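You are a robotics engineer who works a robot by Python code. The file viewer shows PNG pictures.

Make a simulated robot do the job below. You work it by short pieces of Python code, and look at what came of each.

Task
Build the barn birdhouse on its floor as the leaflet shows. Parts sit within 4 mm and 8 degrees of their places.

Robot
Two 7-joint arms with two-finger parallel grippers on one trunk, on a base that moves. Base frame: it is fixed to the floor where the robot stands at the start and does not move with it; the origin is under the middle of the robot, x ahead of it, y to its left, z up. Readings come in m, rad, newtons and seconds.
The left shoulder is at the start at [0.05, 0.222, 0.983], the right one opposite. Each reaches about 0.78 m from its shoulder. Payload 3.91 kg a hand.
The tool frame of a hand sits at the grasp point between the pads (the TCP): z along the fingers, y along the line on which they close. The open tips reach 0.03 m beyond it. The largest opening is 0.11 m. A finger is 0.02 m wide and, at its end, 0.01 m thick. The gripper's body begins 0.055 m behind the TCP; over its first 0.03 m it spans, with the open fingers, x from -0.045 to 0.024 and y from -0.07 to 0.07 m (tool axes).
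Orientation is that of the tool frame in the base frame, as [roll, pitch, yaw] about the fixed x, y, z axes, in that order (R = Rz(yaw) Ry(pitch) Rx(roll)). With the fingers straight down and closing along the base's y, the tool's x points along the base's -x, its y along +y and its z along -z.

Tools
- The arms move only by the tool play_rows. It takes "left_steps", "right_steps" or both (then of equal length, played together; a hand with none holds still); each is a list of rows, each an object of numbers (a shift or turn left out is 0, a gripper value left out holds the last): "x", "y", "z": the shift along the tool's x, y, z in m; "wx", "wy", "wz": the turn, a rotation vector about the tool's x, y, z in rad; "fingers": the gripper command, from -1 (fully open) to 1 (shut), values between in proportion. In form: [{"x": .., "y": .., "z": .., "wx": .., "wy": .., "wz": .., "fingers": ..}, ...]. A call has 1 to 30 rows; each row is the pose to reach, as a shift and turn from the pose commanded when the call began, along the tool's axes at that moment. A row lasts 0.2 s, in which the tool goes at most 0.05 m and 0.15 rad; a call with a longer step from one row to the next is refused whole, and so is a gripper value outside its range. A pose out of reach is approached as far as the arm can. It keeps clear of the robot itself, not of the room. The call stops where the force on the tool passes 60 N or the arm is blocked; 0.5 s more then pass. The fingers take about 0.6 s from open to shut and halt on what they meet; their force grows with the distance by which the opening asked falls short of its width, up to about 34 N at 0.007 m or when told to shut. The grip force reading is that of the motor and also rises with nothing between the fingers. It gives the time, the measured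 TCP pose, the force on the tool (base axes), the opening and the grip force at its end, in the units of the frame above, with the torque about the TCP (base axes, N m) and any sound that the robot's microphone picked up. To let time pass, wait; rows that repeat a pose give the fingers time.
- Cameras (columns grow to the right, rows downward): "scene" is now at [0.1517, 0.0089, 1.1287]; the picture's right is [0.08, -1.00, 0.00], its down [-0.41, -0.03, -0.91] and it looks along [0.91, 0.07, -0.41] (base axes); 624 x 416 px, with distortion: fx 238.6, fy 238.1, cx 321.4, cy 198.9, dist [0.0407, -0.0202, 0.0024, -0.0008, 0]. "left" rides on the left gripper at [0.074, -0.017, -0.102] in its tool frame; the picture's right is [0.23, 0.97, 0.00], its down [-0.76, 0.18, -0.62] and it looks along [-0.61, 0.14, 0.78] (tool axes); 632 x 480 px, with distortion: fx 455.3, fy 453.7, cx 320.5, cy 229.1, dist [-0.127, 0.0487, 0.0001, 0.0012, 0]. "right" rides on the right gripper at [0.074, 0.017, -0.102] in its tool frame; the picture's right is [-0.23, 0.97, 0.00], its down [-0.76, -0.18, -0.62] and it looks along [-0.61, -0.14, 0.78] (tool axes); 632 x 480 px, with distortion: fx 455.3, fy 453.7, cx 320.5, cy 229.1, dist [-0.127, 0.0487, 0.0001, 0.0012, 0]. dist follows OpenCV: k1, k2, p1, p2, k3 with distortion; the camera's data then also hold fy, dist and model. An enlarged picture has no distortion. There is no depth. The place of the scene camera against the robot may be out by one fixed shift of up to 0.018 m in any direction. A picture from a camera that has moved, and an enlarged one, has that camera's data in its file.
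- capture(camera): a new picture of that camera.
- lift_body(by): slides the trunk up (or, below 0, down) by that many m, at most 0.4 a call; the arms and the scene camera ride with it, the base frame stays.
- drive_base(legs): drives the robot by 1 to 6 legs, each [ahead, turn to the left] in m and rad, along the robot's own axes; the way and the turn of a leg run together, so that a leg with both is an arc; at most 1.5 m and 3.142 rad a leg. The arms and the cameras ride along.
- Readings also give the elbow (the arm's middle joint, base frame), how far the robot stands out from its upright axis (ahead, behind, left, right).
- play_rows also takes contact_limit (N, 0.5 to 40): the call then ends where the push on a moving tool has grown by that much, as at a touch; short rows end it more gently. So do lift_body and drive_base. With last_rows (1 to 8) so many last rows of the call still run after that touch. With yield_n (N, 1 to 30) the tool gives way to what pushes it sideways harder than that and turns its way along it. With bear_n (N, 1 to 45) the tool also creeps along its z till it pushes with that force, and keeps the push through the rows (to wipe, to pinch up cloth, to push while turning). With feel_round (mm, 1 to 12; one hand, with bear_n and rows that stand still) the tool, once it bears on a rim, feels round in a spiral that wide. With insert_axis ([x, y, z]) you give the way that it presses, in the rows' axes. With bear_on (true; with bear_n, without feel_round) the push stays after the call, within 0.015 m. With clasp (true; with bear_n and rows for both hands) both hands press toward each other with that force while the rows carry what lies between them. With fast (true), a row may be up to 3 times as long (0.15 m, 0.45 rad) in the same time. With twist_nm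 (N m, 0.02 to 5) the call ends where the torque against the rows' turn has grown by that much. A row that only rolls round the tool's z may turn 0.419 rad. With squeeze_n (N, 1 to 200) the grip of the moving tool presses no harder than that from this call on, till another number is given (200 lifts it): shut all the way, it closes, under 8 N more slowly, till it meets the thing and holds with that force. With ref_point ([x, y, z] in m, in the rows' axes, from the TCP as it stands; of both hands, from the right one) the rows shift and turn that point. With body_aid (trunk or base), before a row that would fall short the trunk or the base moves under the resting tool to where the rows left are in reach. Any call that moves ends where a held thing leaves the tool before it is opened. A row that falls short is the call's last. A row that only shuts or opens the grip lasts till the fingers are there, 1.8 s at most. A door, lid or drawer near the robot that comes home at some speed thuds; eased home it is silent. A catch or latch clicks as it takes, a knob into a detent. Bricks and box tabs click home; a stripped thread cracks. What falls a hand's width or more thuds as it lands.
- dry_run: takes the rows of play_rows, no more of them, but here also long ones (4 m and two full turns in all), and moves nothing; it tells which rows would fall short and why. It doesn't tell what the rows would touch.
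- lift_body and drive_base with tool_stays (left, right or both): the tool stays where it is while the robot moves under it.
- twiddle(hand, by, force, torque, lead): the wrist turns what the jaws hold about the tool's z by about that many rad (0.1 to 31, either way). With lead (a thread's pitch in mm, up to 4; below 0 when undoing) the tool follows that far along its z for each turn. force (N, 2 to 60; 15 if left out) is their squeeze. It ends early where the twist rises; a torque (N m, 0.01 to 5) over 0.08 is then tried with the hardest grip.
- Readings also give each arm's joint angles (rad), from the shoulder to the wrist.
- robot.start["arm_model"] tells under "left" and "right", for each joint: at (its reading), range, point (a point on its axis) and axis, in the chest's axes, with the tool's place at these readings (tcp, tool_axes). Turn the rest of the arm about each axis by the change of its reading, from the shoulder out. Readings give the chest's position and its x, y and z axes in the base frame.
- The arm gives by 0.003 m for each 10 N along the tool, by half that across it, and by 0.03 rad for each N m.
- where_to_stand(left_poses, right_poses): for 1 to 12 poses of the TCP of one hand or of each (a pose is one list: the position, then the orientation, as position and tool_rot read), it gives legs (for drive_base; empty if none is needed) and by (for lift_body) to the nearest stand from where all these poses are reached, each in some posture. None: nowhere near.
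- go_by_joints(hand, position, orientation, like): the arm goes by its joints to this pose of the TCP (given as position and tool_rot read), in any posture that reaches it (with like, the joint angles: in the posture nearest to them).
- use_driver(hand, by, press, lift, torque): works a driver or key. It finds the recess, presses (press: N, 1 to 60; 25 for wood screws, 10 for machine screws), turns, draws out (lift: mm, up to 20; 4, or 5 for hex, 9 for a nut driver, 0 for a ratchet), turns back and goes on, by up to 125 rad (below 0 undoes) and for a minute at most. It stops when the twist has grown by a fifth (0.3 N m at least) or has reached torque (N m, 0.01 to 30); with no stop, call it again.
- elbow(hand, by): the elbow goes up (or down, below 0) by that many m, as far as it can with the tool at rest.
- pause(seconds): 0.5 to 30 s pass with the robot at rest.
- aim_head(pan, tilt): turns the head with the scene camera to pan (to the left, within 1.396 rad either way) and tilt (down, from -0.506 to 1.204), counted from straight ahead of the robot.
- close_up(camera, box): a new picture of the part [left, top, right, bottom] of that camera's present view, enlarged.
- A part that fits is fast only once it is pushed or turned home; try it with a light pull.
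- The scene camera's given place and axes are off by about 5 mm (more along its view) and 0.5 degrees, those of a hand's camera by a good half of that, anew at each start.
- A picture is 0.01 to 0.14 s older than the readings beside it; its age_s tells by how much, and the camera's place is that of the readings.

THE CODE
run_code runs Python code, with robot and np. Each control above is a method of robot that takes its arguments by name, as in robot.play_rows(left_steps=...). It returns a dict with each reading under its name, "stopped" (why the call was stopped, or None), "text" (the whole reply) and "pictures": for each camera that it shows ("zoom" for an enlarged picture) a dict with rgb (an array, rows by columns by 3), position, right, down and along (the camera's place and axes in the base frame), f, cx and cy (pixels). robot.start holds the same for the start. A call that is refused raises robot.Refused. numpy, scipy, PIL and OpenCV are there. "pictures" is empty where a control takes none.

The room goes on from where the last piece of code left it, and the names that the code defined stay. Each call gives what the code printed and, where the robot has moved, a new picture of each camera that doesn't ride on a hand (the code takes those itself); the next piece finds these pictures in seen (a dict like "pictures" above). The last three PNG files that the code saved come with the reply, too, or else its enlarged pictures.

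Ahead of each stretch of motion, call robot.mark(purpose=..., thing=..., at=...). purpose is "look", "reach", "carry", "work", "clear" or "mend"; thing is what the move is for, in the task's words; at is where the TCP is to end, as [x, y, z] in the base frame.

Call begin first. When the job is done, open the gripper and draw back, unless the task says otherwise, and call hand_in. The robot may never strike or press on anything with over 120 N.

Request:
begin()

```text
The code runs in /workdir/runs/start0.
t: 0.0
left_position: [0.3364, 0.2228, 0.9937]
left_tool_rot: [3.14, -0.001, -3.14]
left_force: [-0.7, -0.2, -1.2]
left_ft_torque: [0.02, -0.01, -0.02]
left_finger_gap: 0.1099
left_finger_force: 0.1
left_joint angles: [-0.316, 2.346, 0.761, 1.998, 2.356, -1.517, 0.829]
left_elbow: [0.1295, 0.426, 1.1867]
right_position: [0.3876, -0.1157, 1.0918]
right_tool_rot: [-3.141, 0.0, 3.141]
right_force: [-0.1, 0.2, 0.1]
right_ft_torque: [-0.01, 0.02, 0.02]
right_finger_gap: 0.1099
right_finger_force: 0.1
right_joint angles: [2.222, 0.482, -1.457, 1.461, -0.995, 2.011, -1.995]
right_elbow: [0.2638, -0.3424, 1.1476]
trunk travel left (down, up): [-0.225, 0.257]
robot x, y, heading: [0.0037, -0.0004, 0.002]
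stands out: [0.432, 0.293, 0.499, 0.408]
chest position: [-0.0003, -0.0001, 0.982]
chest axes: [[1.0, 0.0, 0.0], [0.0, 1.0, 0.0], [0.0, 0.0, 1.0]]
head pan, tilt: [0.08, 0.421]
at 0 s; pictures: scene
```

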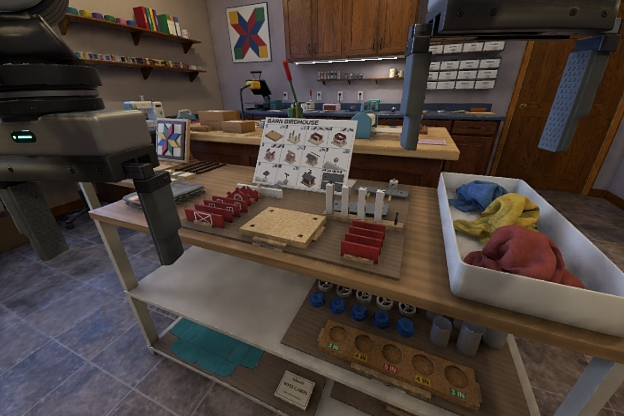

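```python
from PIL import Image
import cv2
print(robot.start.keys())
r=robot.close_up(camera='scene',box=[245,108,365,200])
z=r['pictures']['zoom']; print(z['rgb'].shape, {k:v for k,v in z.items() if k!='rgb'})
Image.fromarray(z['rgb']).save('leaf.png')
r=robot.close_up(camera='scene',box=[170,165,420,290])
z=r['pictures']['zoom']; print(z['rgb'].shape)
Image.fromarray(z['rgb']).save('parts.png')
print(robot.start['arm_model'])
```

```text
dict_keys(['stopped', 'text', 't', 'left_position', 'left_tool_rot', 'left_force', 'left_ft_torque', 'left_finger_gap', 'left_finger_force', 'left_joint angles', 'left_elbow', 'right_position', 'right_tool_rot', 'right_force', 'right_ft_torque', 'right_finger_gap', 'right_finger_force', 'right_joint angles', 'right_elbow', 'trunk travel left (down, up)', 'robot x, y, heading', 'stands out', 'chest position', 'chest axes', 'head pan, tilt', 'pictures', 'arm_model'])
(414, 624, 3) {'position': array([0.1517, 0.0089, 1.1287]), 'right': array([ 0.0797, -0.9968,  0.    ]), 'down': array([-0.4075, -0.0326, -0.9126]), 'along': array([ 0.9097,  0.0727, -0.4088]), 'f': 1074.5, 'cx': 385.0, 'cy': 409.0, 'age_s': 0.048}
(414, 624, 3)
{'left': {'at': [-0.31521, 2.34502, 0.76131, 1.9984, 2.35585, -1.51704, 0.82955], 'range': [[-1.15192, 2.96706], [-0.40143, 2.56563], [-2.56563, 2.56563], [0.03491, 2.51327], [-2.86234, 2.86234], [-2.00713, 2.00713], [-3.00197, 3.00197]], 'point': [[0.05, 0.1578, 0.0], [0.05, 0.2222, 0.0], [0.0694, 0.2861, 0.0594], [0.1313, 0.4253, 0.2027], [0.2045, 0.3666, 0.2119], [0.3368, 0.2226, 0.2015], [0.3369, 0.2226, 0.1465]], 'axis': [[0.0, -1.0, 0.0], [0.9507, 0.0, -0.31], [-0.2168, -0.7149, -0.6648], [0.4954, 0.5062, -0.7059], [-0.6756, 0.7353, 0.0532], [-0.7364, -0.6765, -0.0007], [-0.0008, -0.0001, 1.0]], 'slides': [False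, False, False, False, False, False, False], 'tcp': [0.337, 0.2226, 0.0115], 'tool_axes': [[-1.0, -0.0018, -0.0008], [-0.0018, 1.0, 0.0001], [0.0008, 0.0001, -1.0]]}, 'right': {'at': [2.22146, 0.48223, -1.457, 1.46136, -0.99431, 2.00992, -1.99439], 'range': [[-1.15192, 2.96706], [-0.40143, 2.56563], [-2.56563, 2.56563], [0.03491, 2.51327], [-2.86234, 2.86234], [-2.00713, 2.00713], [-3.00197, 3.00197]], 'point': [[0.05, -0.1578, 0.0], [0.05, -0.2222, 0.0], [0.1129, -0.2636, 0.0479], [0.2657, -0.3427, 0.1671], [0.3135, -0.2778, 0.2162], [0.3865, -0.1164, 0.2996], [0.3865, -0.1164, 0.2446]], 'axis': [[0.0, -1.0, 0.0], [0.6058, 0.0, -0.7956], [0.7049, -0.4638, 0.5367], [-0.6438, -0.1006, 0.7586], [0.373, 0.8243, 0.4259], [-0.9111, 0.4123, 0.0], [0.0003, 0.0007, -1.0]], 'slides': [False, False, False, False, False, False, False], 'tcp': [0.3866, -0.1163, 0.1096], 'tool_axes': [[-1.0, 0.0013, -0.0003], [0.0013, 1.0, 0.0007], [0.0003, 0.0007, -1.0]]}}
at 0 s; pictures: leaf.png, parts.png
```

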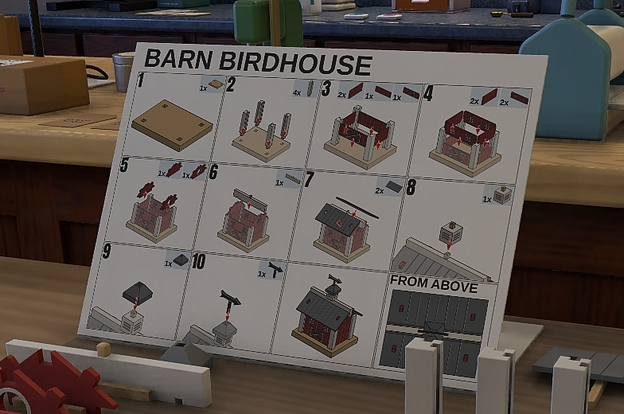

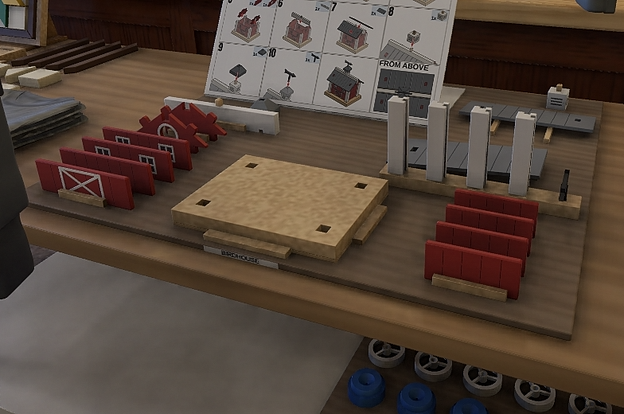

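```python
def zoom(cam,box,name,scale=1):
    r=robot.close_up(camera=cam,box=[float(b) for b in box])
    z=r['pictures']['zoom']
    im=Image.fromarray(z['rgb'])
    if scale!=1: im=im.resize((int(im.width*scale),int(im.height*scale)),Image.LANCZOS)
    im.save(name)
    return z
z1=zoom('scene',[260,118,312,153],'a.png',2)
z2=zoom('scene',[303,120,357,156],'b.png',2)
z3=zoom('scene',[255,137,315,177],'c.png',2)
print(z1['f'],z2['f'])
```

```text
2818.5 2749.5
at 0 s; pictures: a.png, b.png, c.png
```

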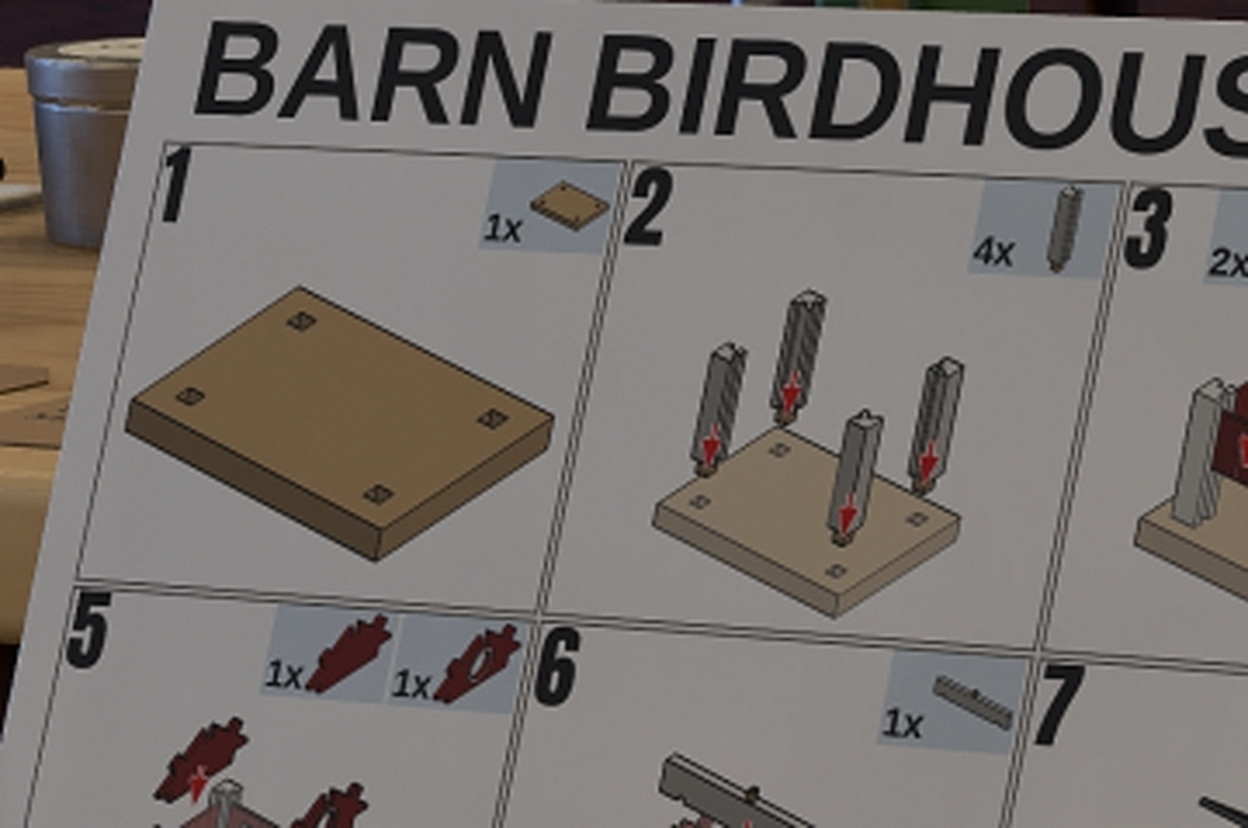

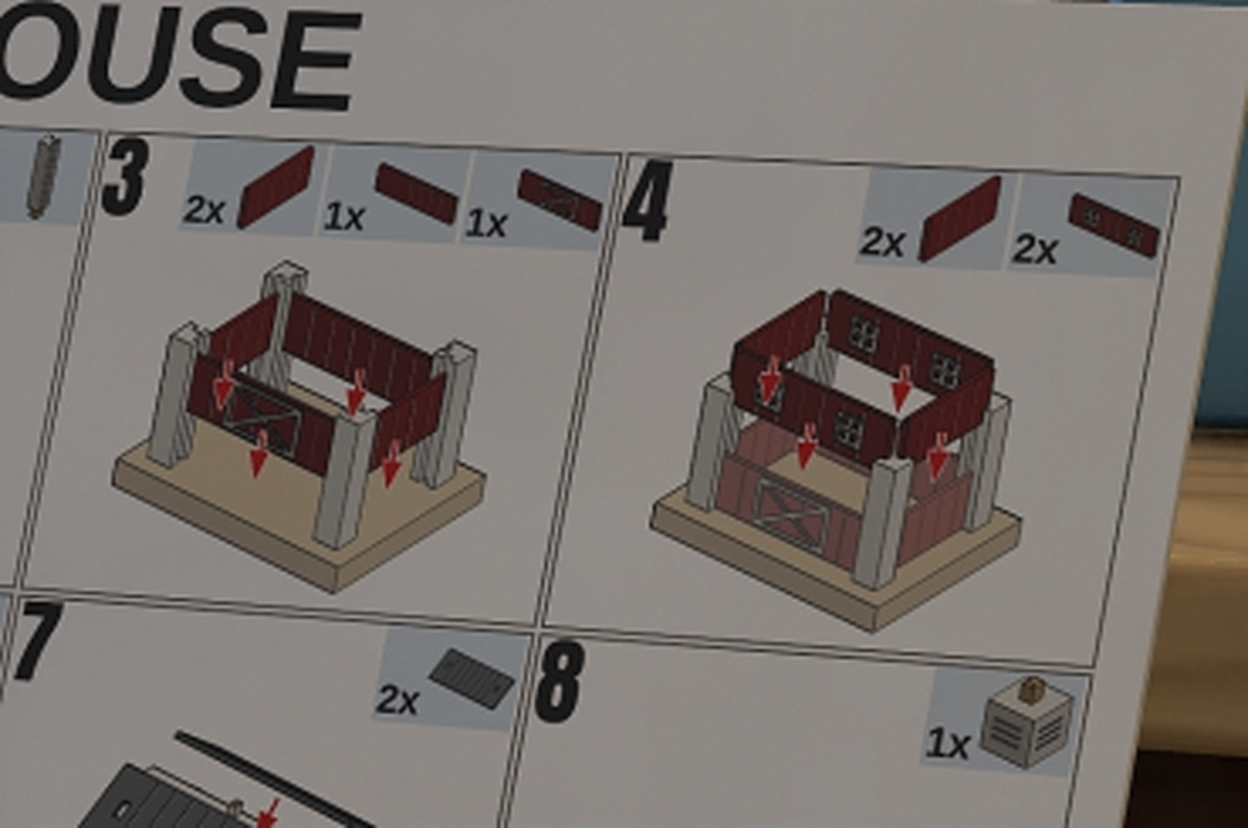

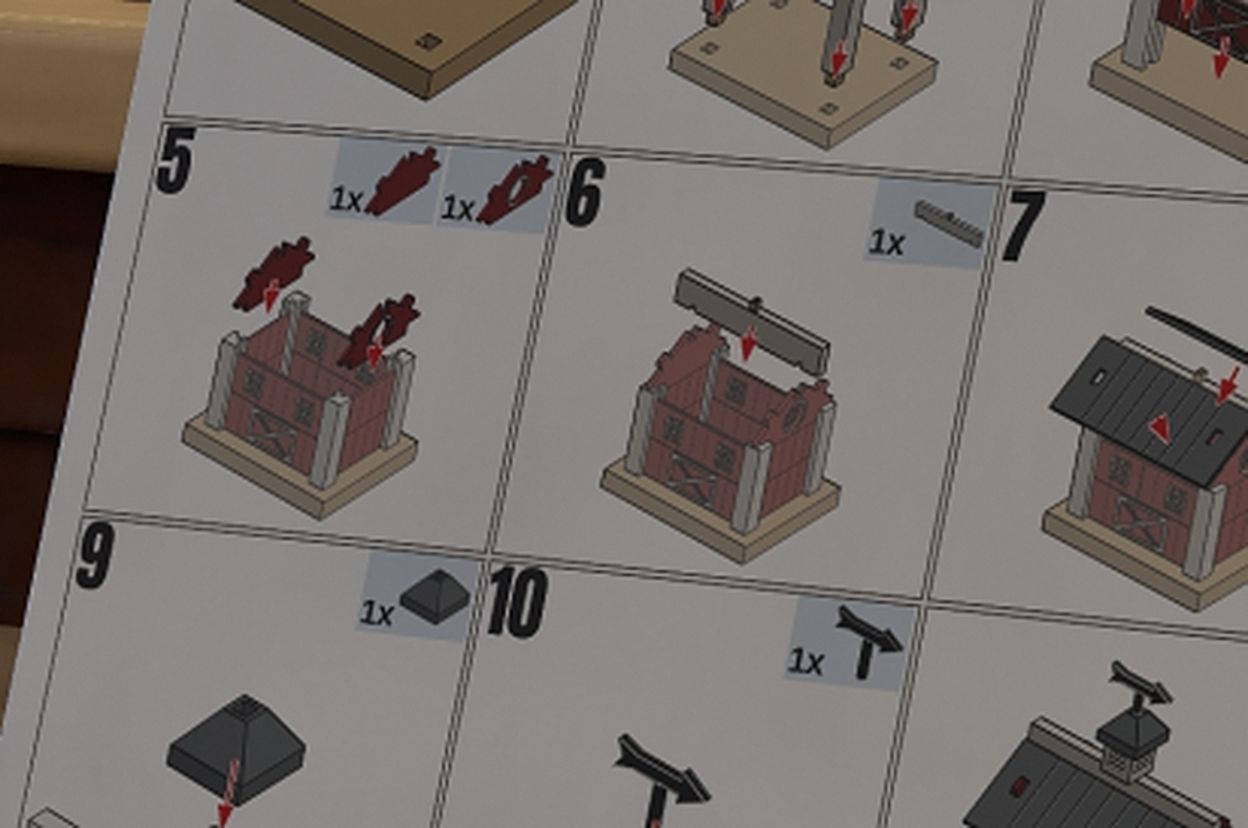

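```python
z1=zoom('scene',[298,143,354,180],'a.png',2)
z2=zoom('scene',[252,158,306,194],'b.png',2)
z3=zoom('scene',[296,160,350,196],'c.png',2)
```

```text
at 0 s; pictures: a.png, b.png, c.png
```

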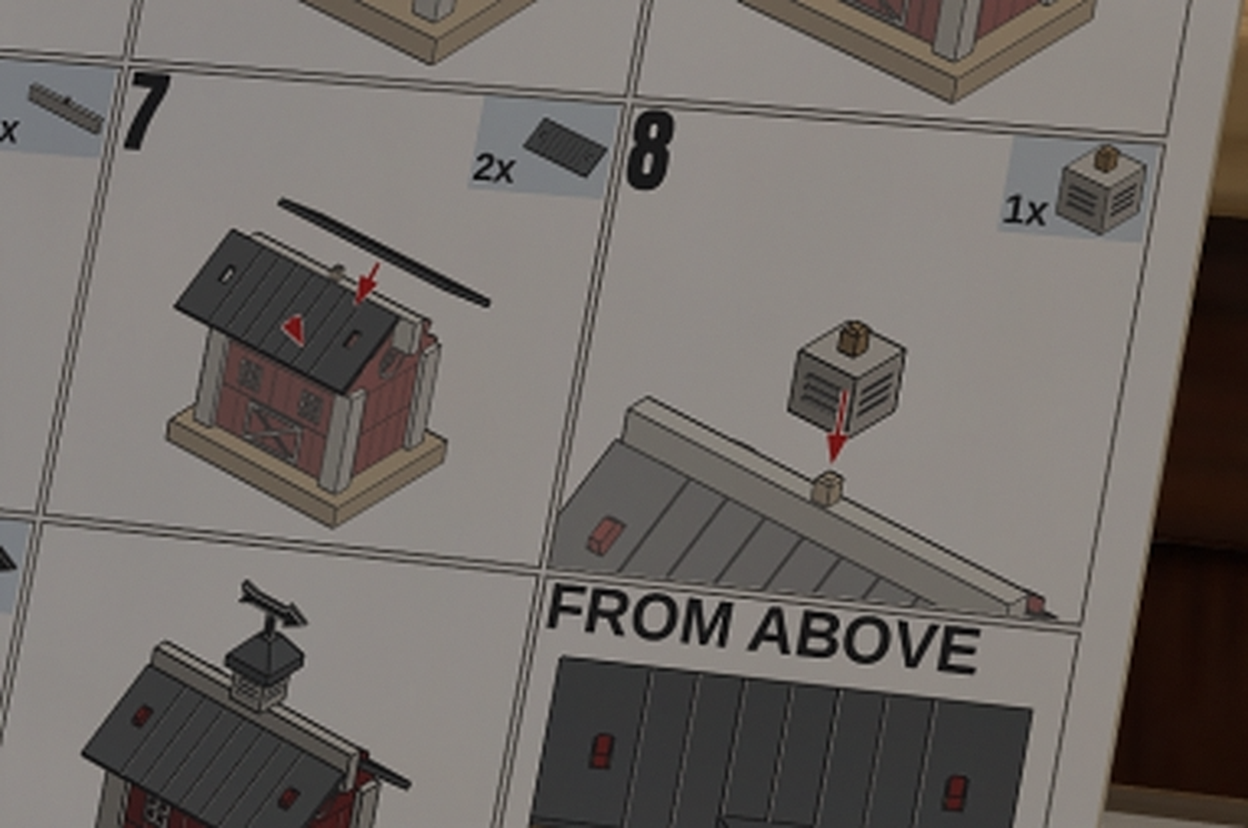

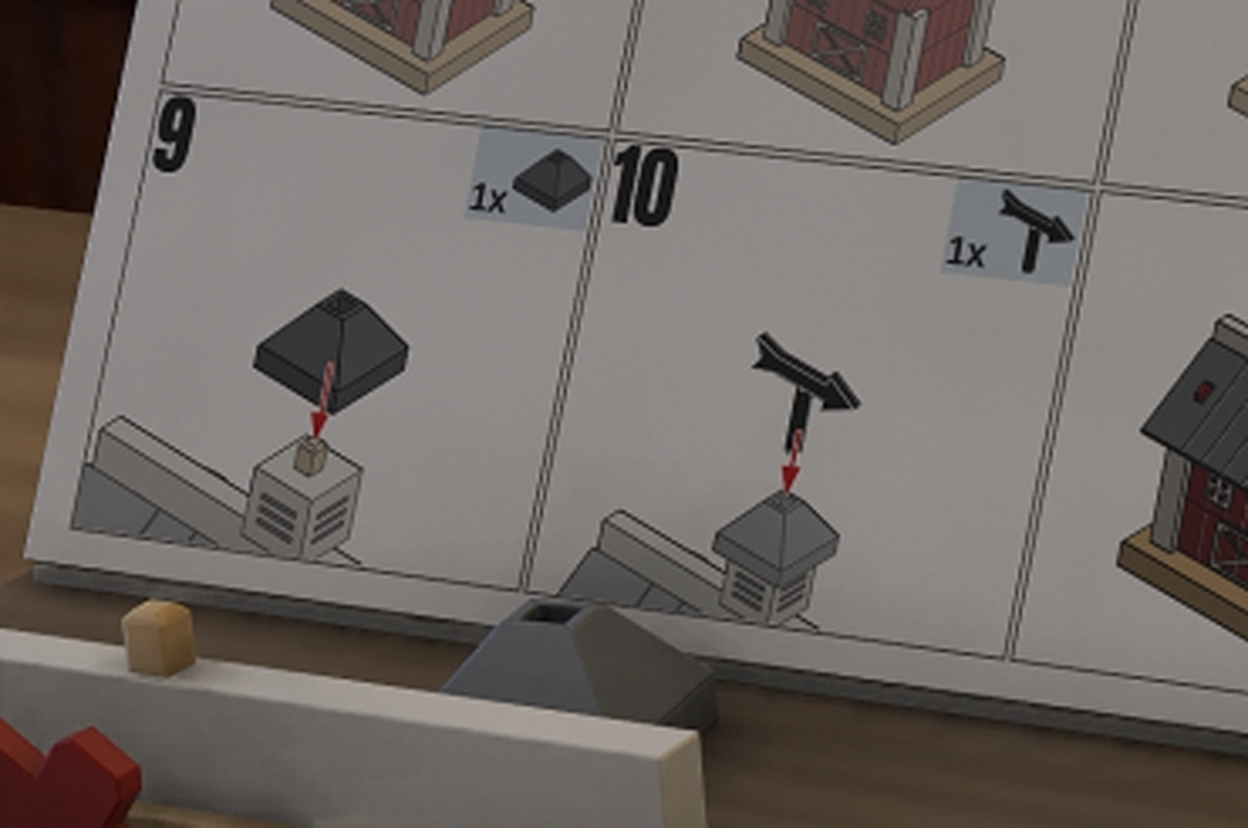

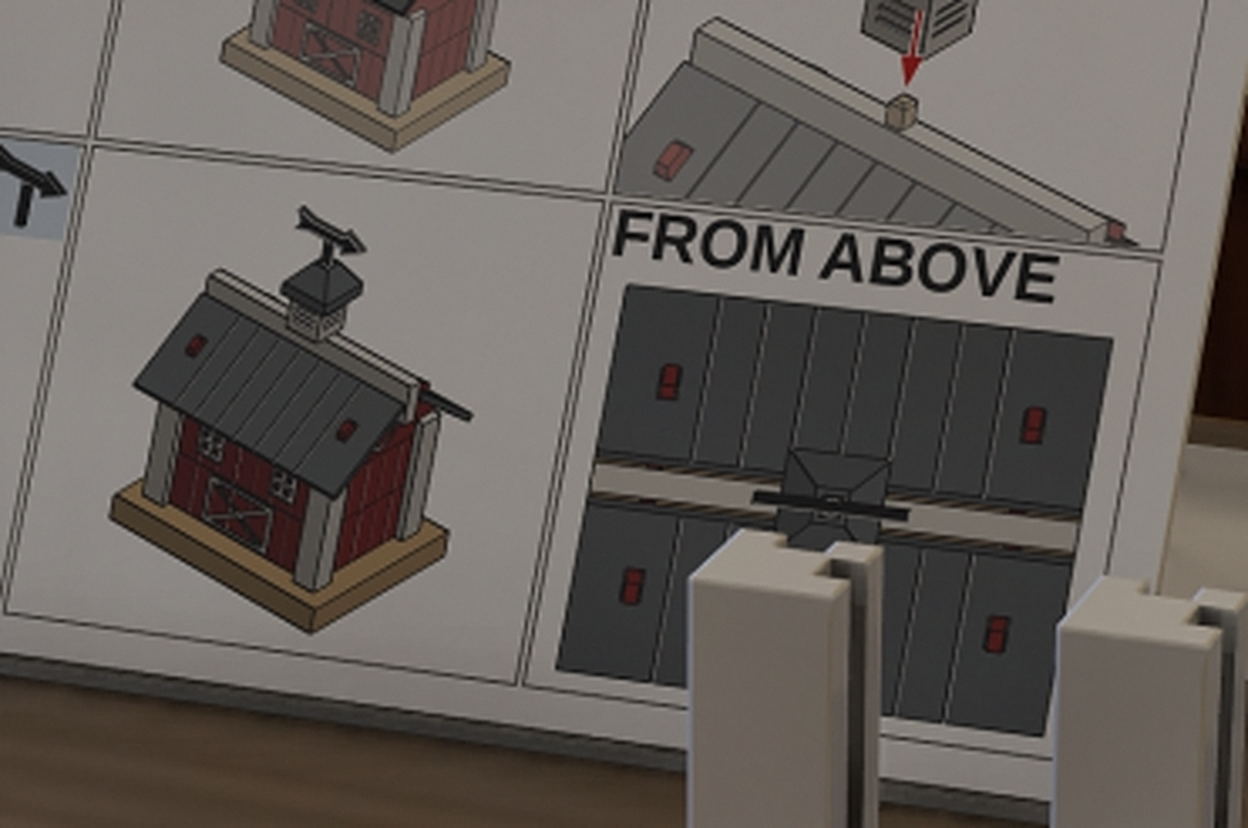

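```python
z1=zoom('scene',[178,175,288,240],'a.png',2)
z2=zoom('scene',[318,172,418,238],'b.png',2)
z3=zoom('scene',[230,195,390,275],'c.png',2)
```

```text
at 0 s; pictures: a.png, b.png, c.png
```

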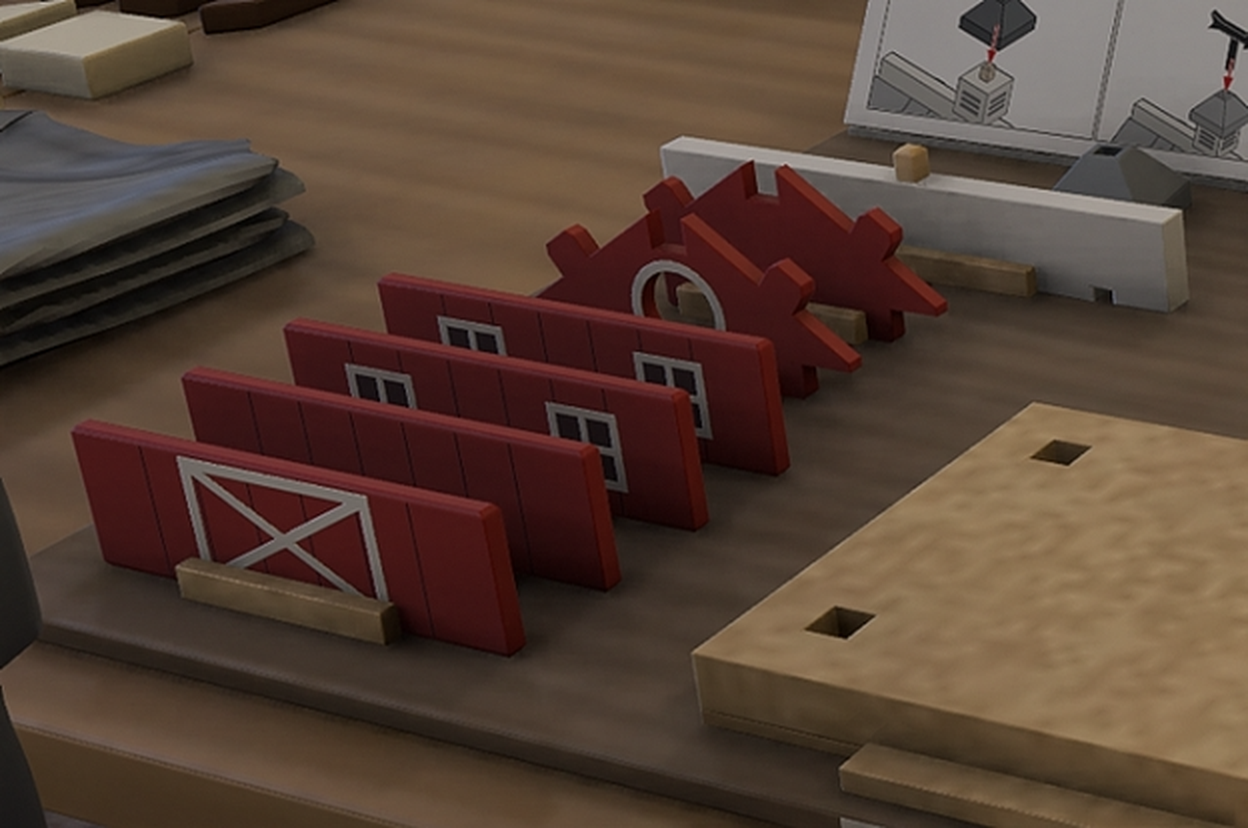

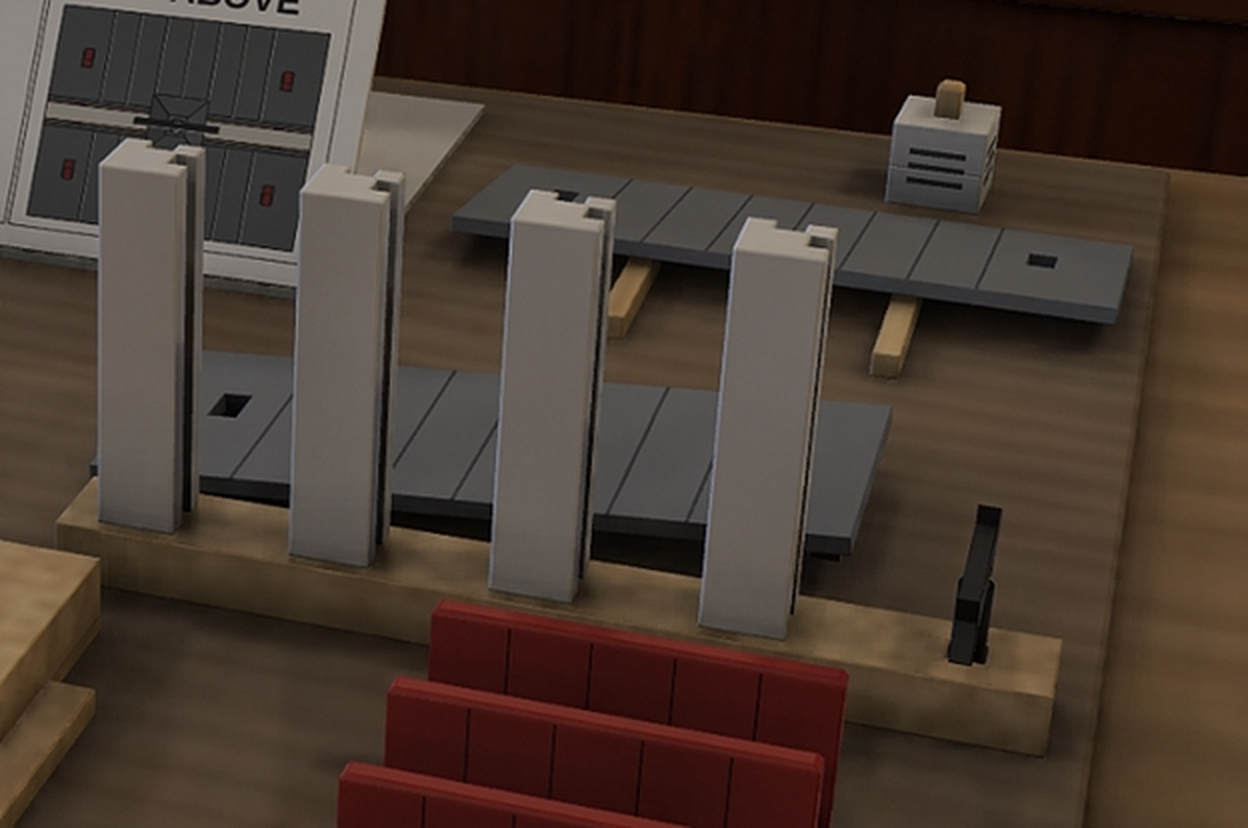

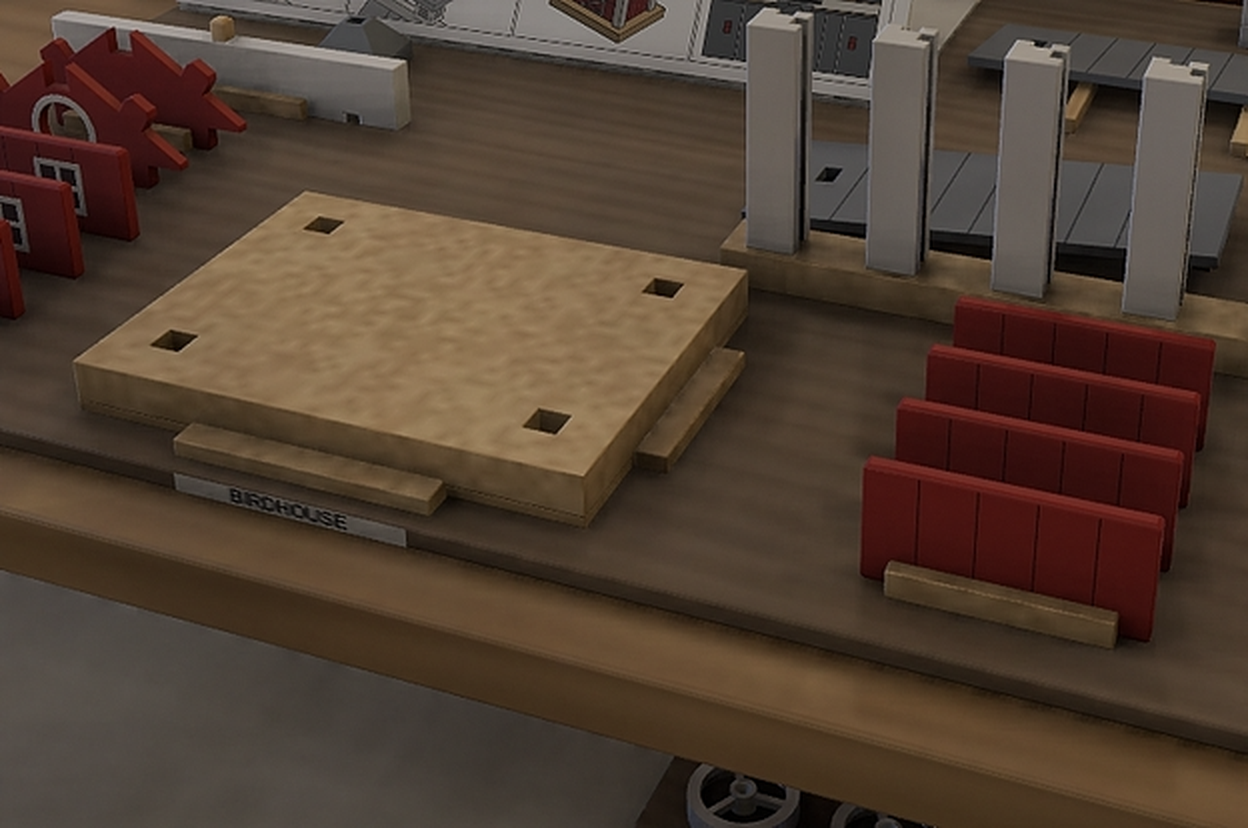

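```python
def cap(cam,name=None,scale=1):
    r=robot.capture(camera=cam)
    z=r['pictures'][cam]
    if name:
        im=Image.fromarray(z['rgb'])
        if scale!=1: im=im.resize((int(im.width*scale),int(im.height*scale)),Image.LANCZOS)
        im.save(name)
    return z
L0=cap('left','a.png',2); R0=cap('right','b.png',2); S0=cap('scene','c.png',2)
for z in (L0,R0,S0): print({k:v for k,v in z.items() if k!='rgb'})
```

```text
{'position': array([0.2631, 0.2057, 1.0976]), 'right': array([-2.294e-01,  9.733e-01, -1.000e-04]), 'down': array([0.7612, 0.1795, 0.6232]), 'along': array([ 0.6067,  0.1429, -0.7821]), 'f': 455.3, 'cx': 320.5, 'cy': 229.1, 'fy': 453.7, 'dist': array([-1.27e-01,  4.87e-02,  1.00e-04,  1.20e-03,  0.00e+00]), 'model': 'radial', 'age_s': 0.039}
{'position': array([ 0.3127, -0.0989,  1.1954]), 'right': array([ 0.23  ,  0.9733, -0.0013]), 'down': array([ 0.7612, -0.179 ,  0.6233]), 'along': array([ 0.6063, -0.1443, -0.782 ]), 'f': 455.3, 'cx': 320.5, 'cy': 229.1, 'fy': 453.7, 'dist': array([-1.27e-01,  4.87e-02,  1.00e-04,  1.20e-03,  0.00e+00]), 'model': 'radial', 'age_s': 0.043}
{'position': array([0.1517, 0.0089, 1.1287]), 'right': array([ 0.0797, -0.9968,  0.    ]), 'down': array([-0.4075, -0.0326, -0.9126]), 'along': array([ 0.9097,  0.0727, -0.4088]), 'f': 238.6, 'cx': 321.4, 'cy': 198.9, 'fy': 238.1, 'dist': array([ 0.0407, -0.0202,  0.0024, -0.0008,  0.    ]), 'model': 'radial', 'age_s': 0.048}
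at 0 s; pictures: a.png, b.png, c.png
```

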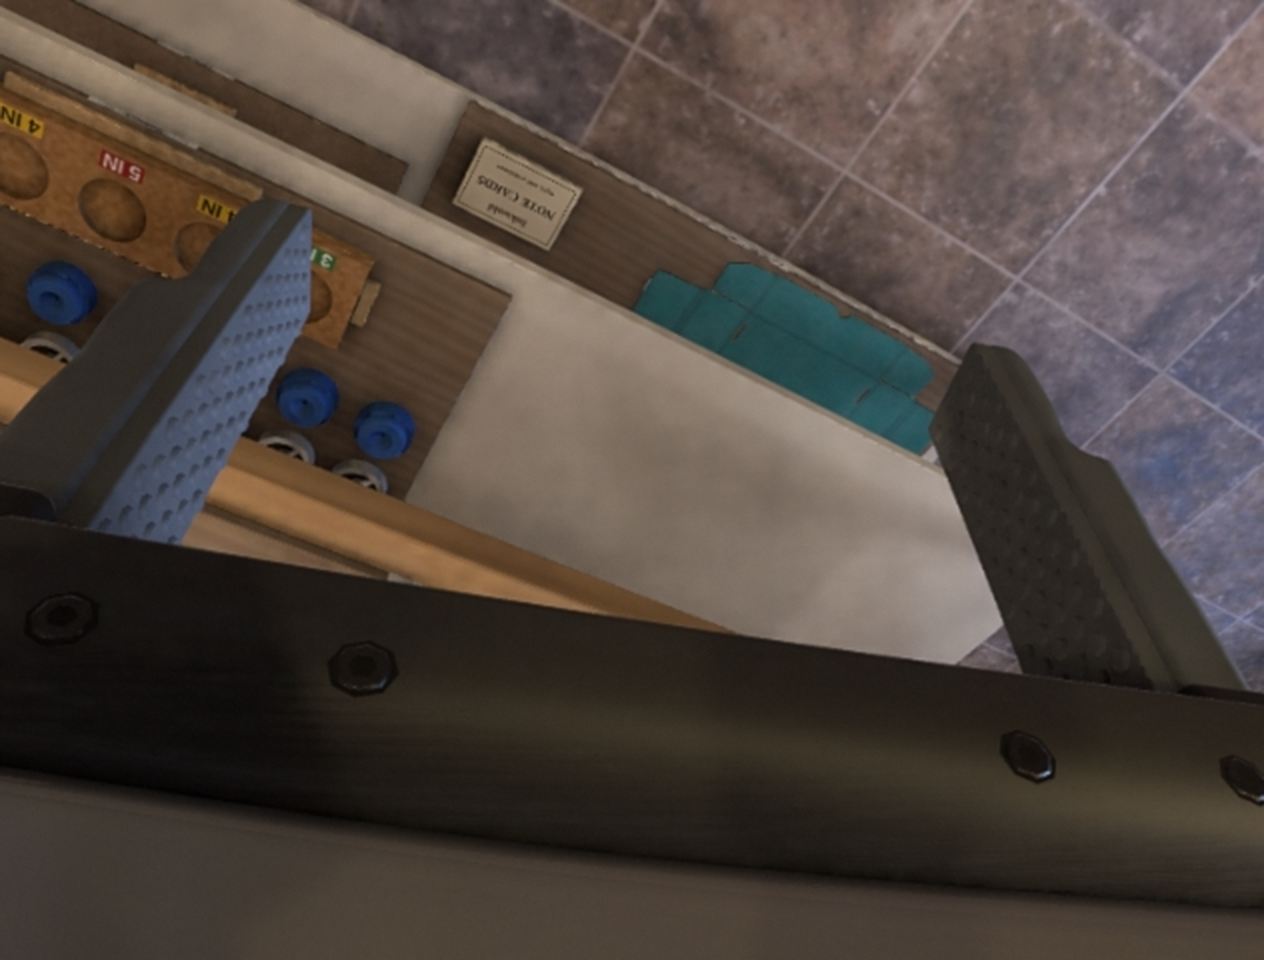

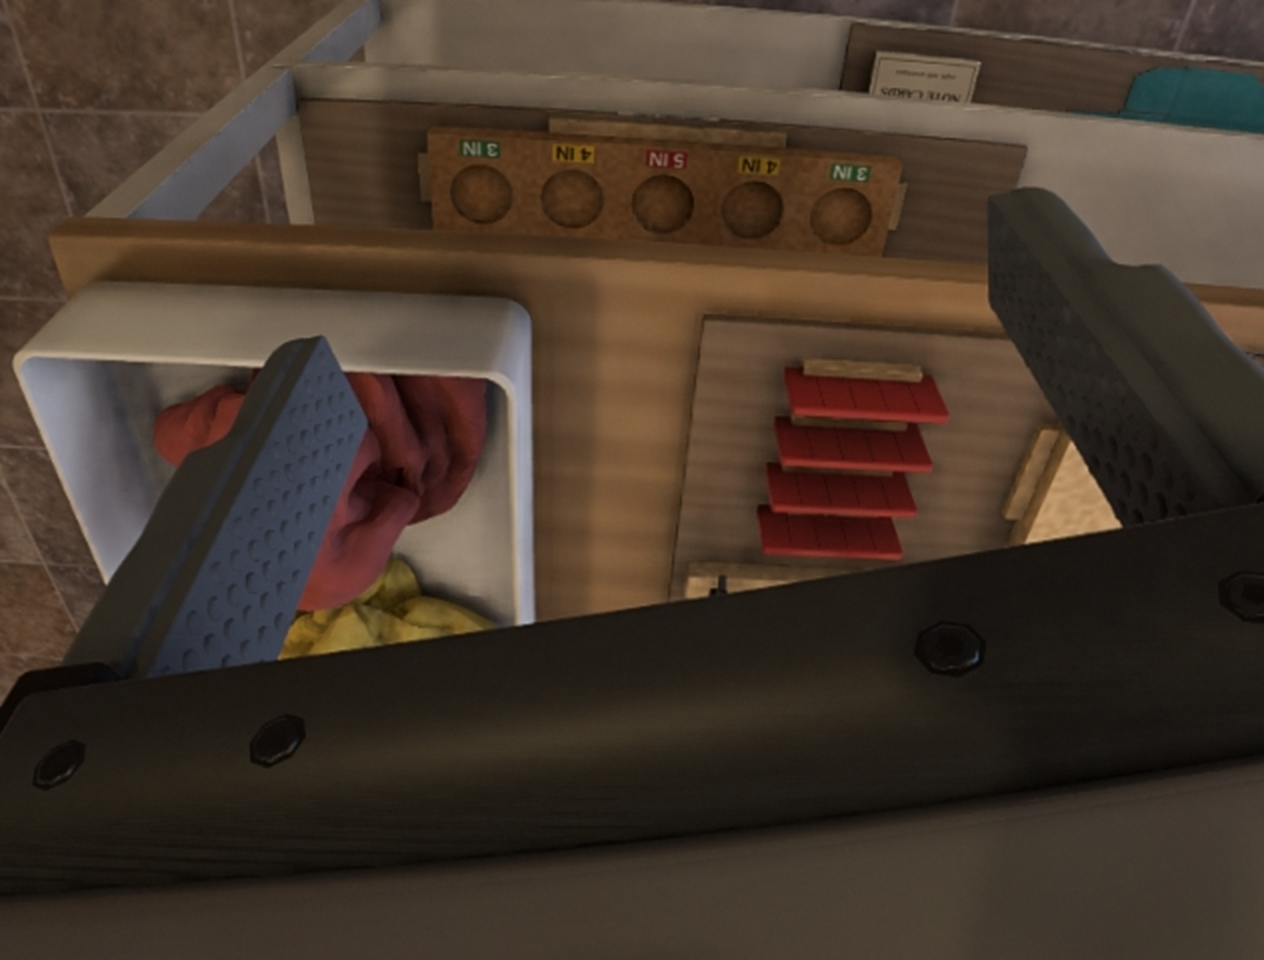

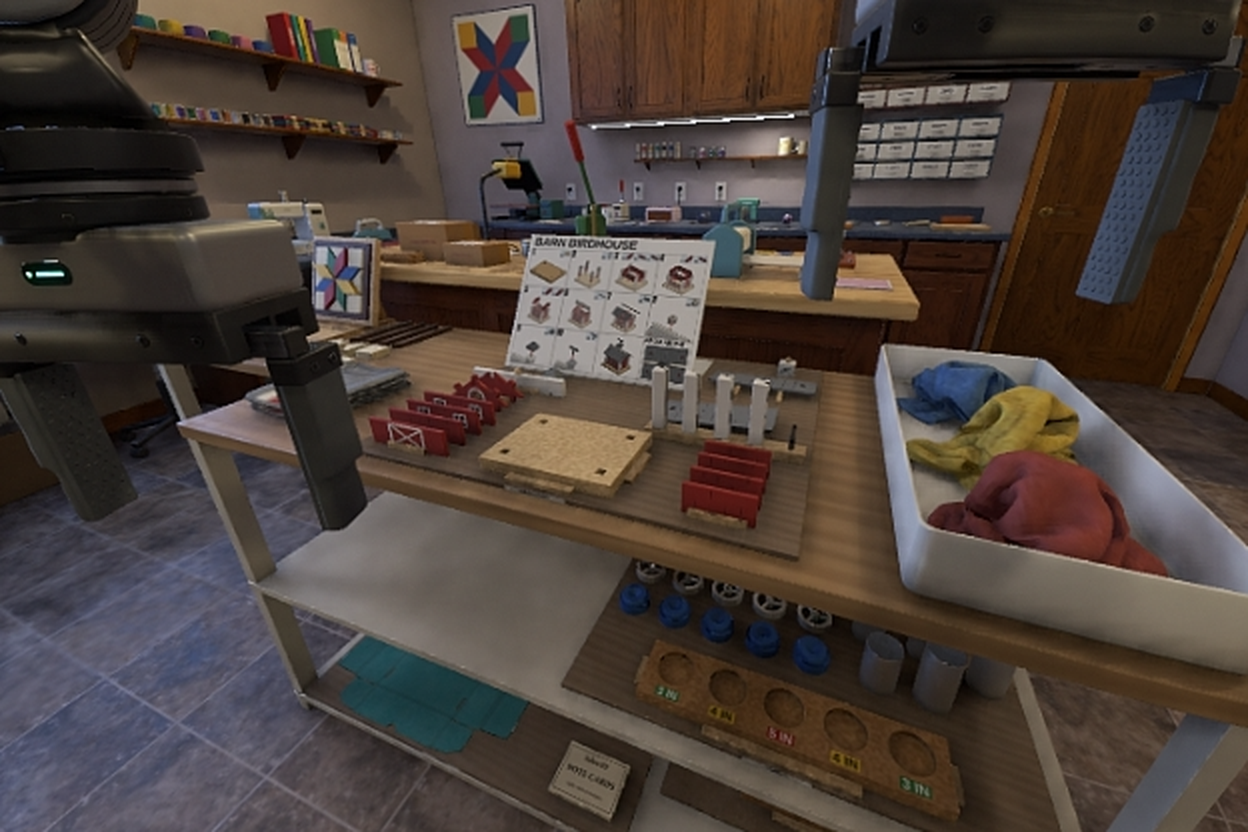

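```python
from scipy.spatial.transform import Rotation as Rot
from scipy.optimize import least_squares
np.set_printoptions(precision=4,suppress=True,linewidth=160)
def camR(z):
    M=np.array([z['right'],z['down'],z['along']]).T
    u,s,vt=np.linalg.svd(M); return u@vt
def Kd(z):
    K=np.array([[z['f'],0,z['cx']],[0,z.get('fy',z['f']),z['cy']],[0,0,1.]])
    return K,np.array(z.get('dist',np.zeros(5)),float)
def ray(z,u,v,s=1):
    u=(u+0.5)/s-0.5; v=(v+0.5)/s-0.5
    K,d=Kd(z)
    p=cv2.undistortPointsIter(np.array([[[u,v]]],float),K,d,None,None,(3,50,1e-9))[0,0]
    r=camR(z)@np.array([p[0],p[1],1]); return np.array(z['position'],float),r/np.linalg.norm(r)
def proj(z,P,s=1):
    P=np.atleast_2d(P).astype(float)
    Q=(P-z['position'])@camR(z)
    K,d=Kd(z)
    uv=cv2.projectPoints(Q,np.zeros(3),np.zeros(3),K,d)[0][:,0]
    return (uv+0.5)*s-0.5
def tri(rays):
    A=np.zeros((3,3));b=np.zeros(3)
    for o,d in rays:
        M=np.eye(3)-np.outer(d,d);A+=M;b+=M@o
    P=np.linalg.solve(A,b)
    return P,[np.linalg.norm(np.cross(P-o,d)) for o,d in rays]
def onz(z,u,v,h,s=1):
    o,d=ray(z,u,v,s); return o+d*(h-o[2])/d[2]
ZA,ZB,ZC=z1,z2,z3
ZR=zoom('right',[330,130,530,300],'a.png',2)
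ZS=zoom('scene',[325,205,415,285],'b.png',2)
print(tri([ray(R0,704,315,2),ray(S0,798,557,2)]))
```

```text
(array([ 0.5543, -0.1218,  0.7714]), [np.float64(0.0007346327760476868), np.float64(0.0007346327760476527)])
at 0 s; pictures: a.png, b.png
```

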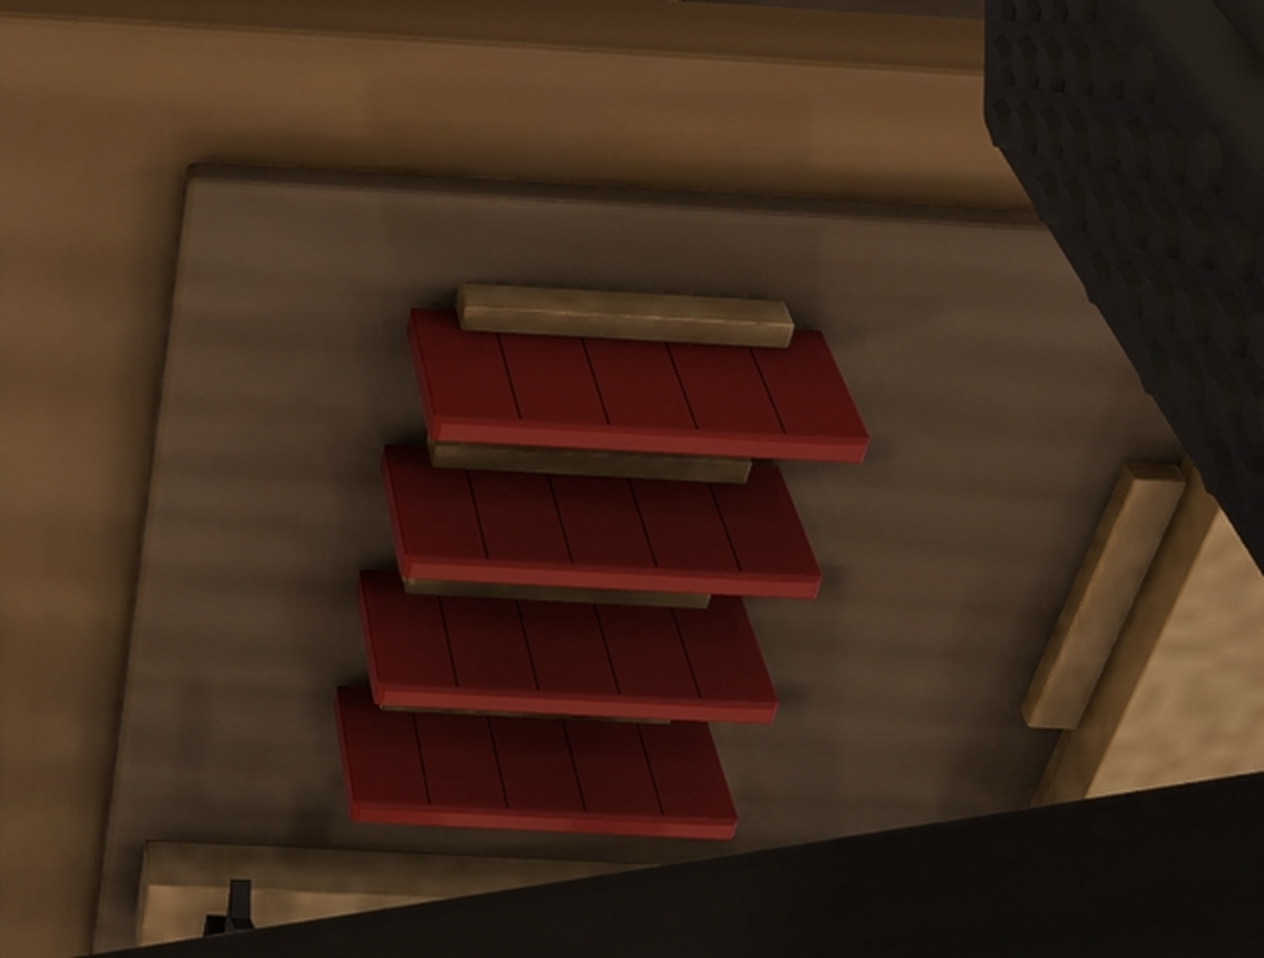

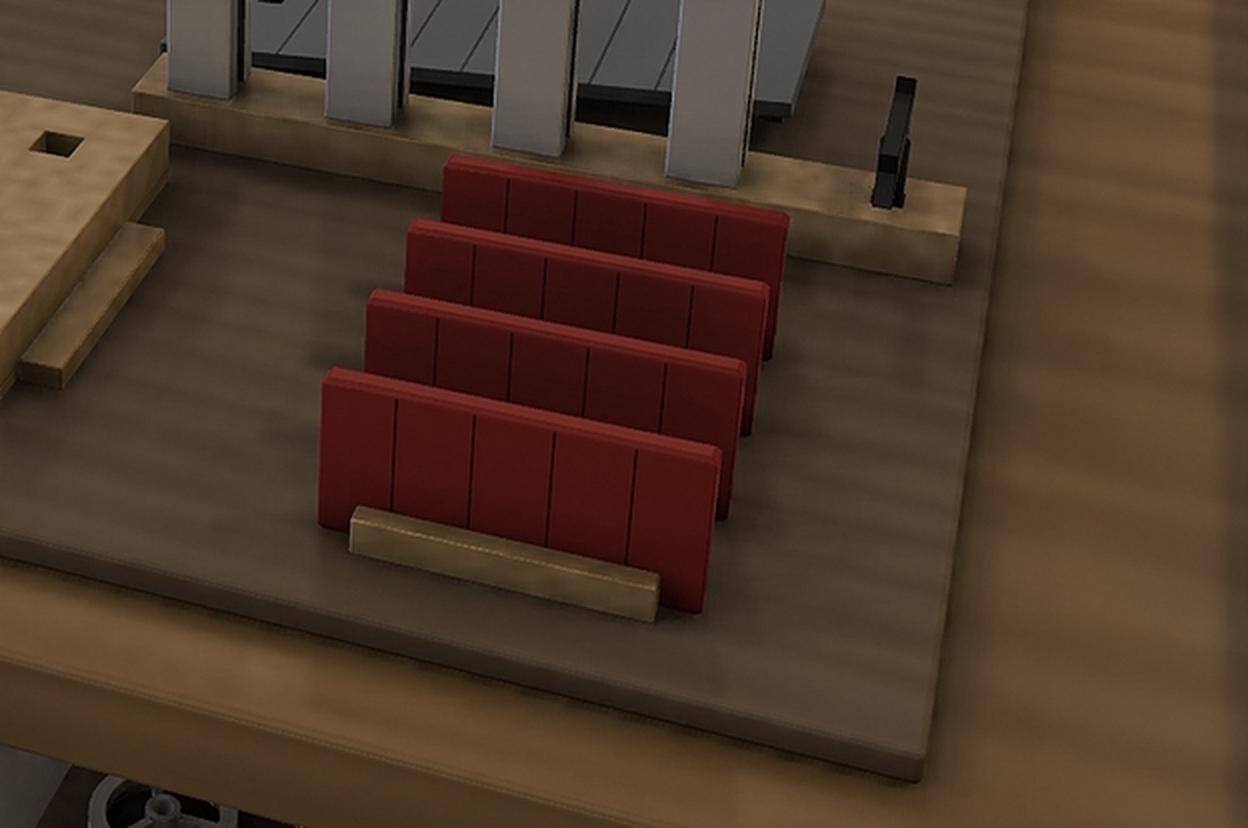

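```python
pairs={'w1 top right':((437,438),(716,452)),'w1 top left':((864,449),(328,373)),
'w1 bot right':((413,310),(701,612)),'w1 bot left':((821,332),(319,526)),
'w4 top right':((358,814),(785,215)),'w4 top left':((733,829),(450,160)),
'cleat r':((465,285),(654,622)),'cleat l':((783,303),(350,551)),
'board':((191,180),(921,757)),'rack':((147,843),(950,283))}
for k,(a,b) in pairs.items():
    P,e=tri([ray(ZR,*a,2),ray(ZS,*b,2)]); print(k,P,np.round(e,4))
```

```text
w1 top right [ 0.6026 -0.0844  0.8087] [0.001 0.001]
w1 top left [ 0.627  -0.0025  0.8067] [0.0029 0.0029]
w1 bot right [ 0.5989 -0.0841  0.769 ] [0.0005 0.0005]
w1 bot left [ 0.6281 -0.001   0.7639] [0.0019 0.0019]
w4 top right [ 0.6919 -0.1131  0.8162] [0.0016 0.0016]
w4 top left [ 0.7218 -0.0336  0.8105] [0.0028 0.0028]
cleat r [ 0.5956 -0.0733  0.7685] [0.0003 0.0003]
cleat l [ 0.6189 -0.0084  0.7642] [0.0021 0.0021]
board [ 0.5597 -0.1231  0.767 ] [0.0002 0.0002]
rack [ 0.7284 -0.1655  0.777 ] [0.0008 0.0008]
at 0 s; pictures: none, as the robot has not moved
```

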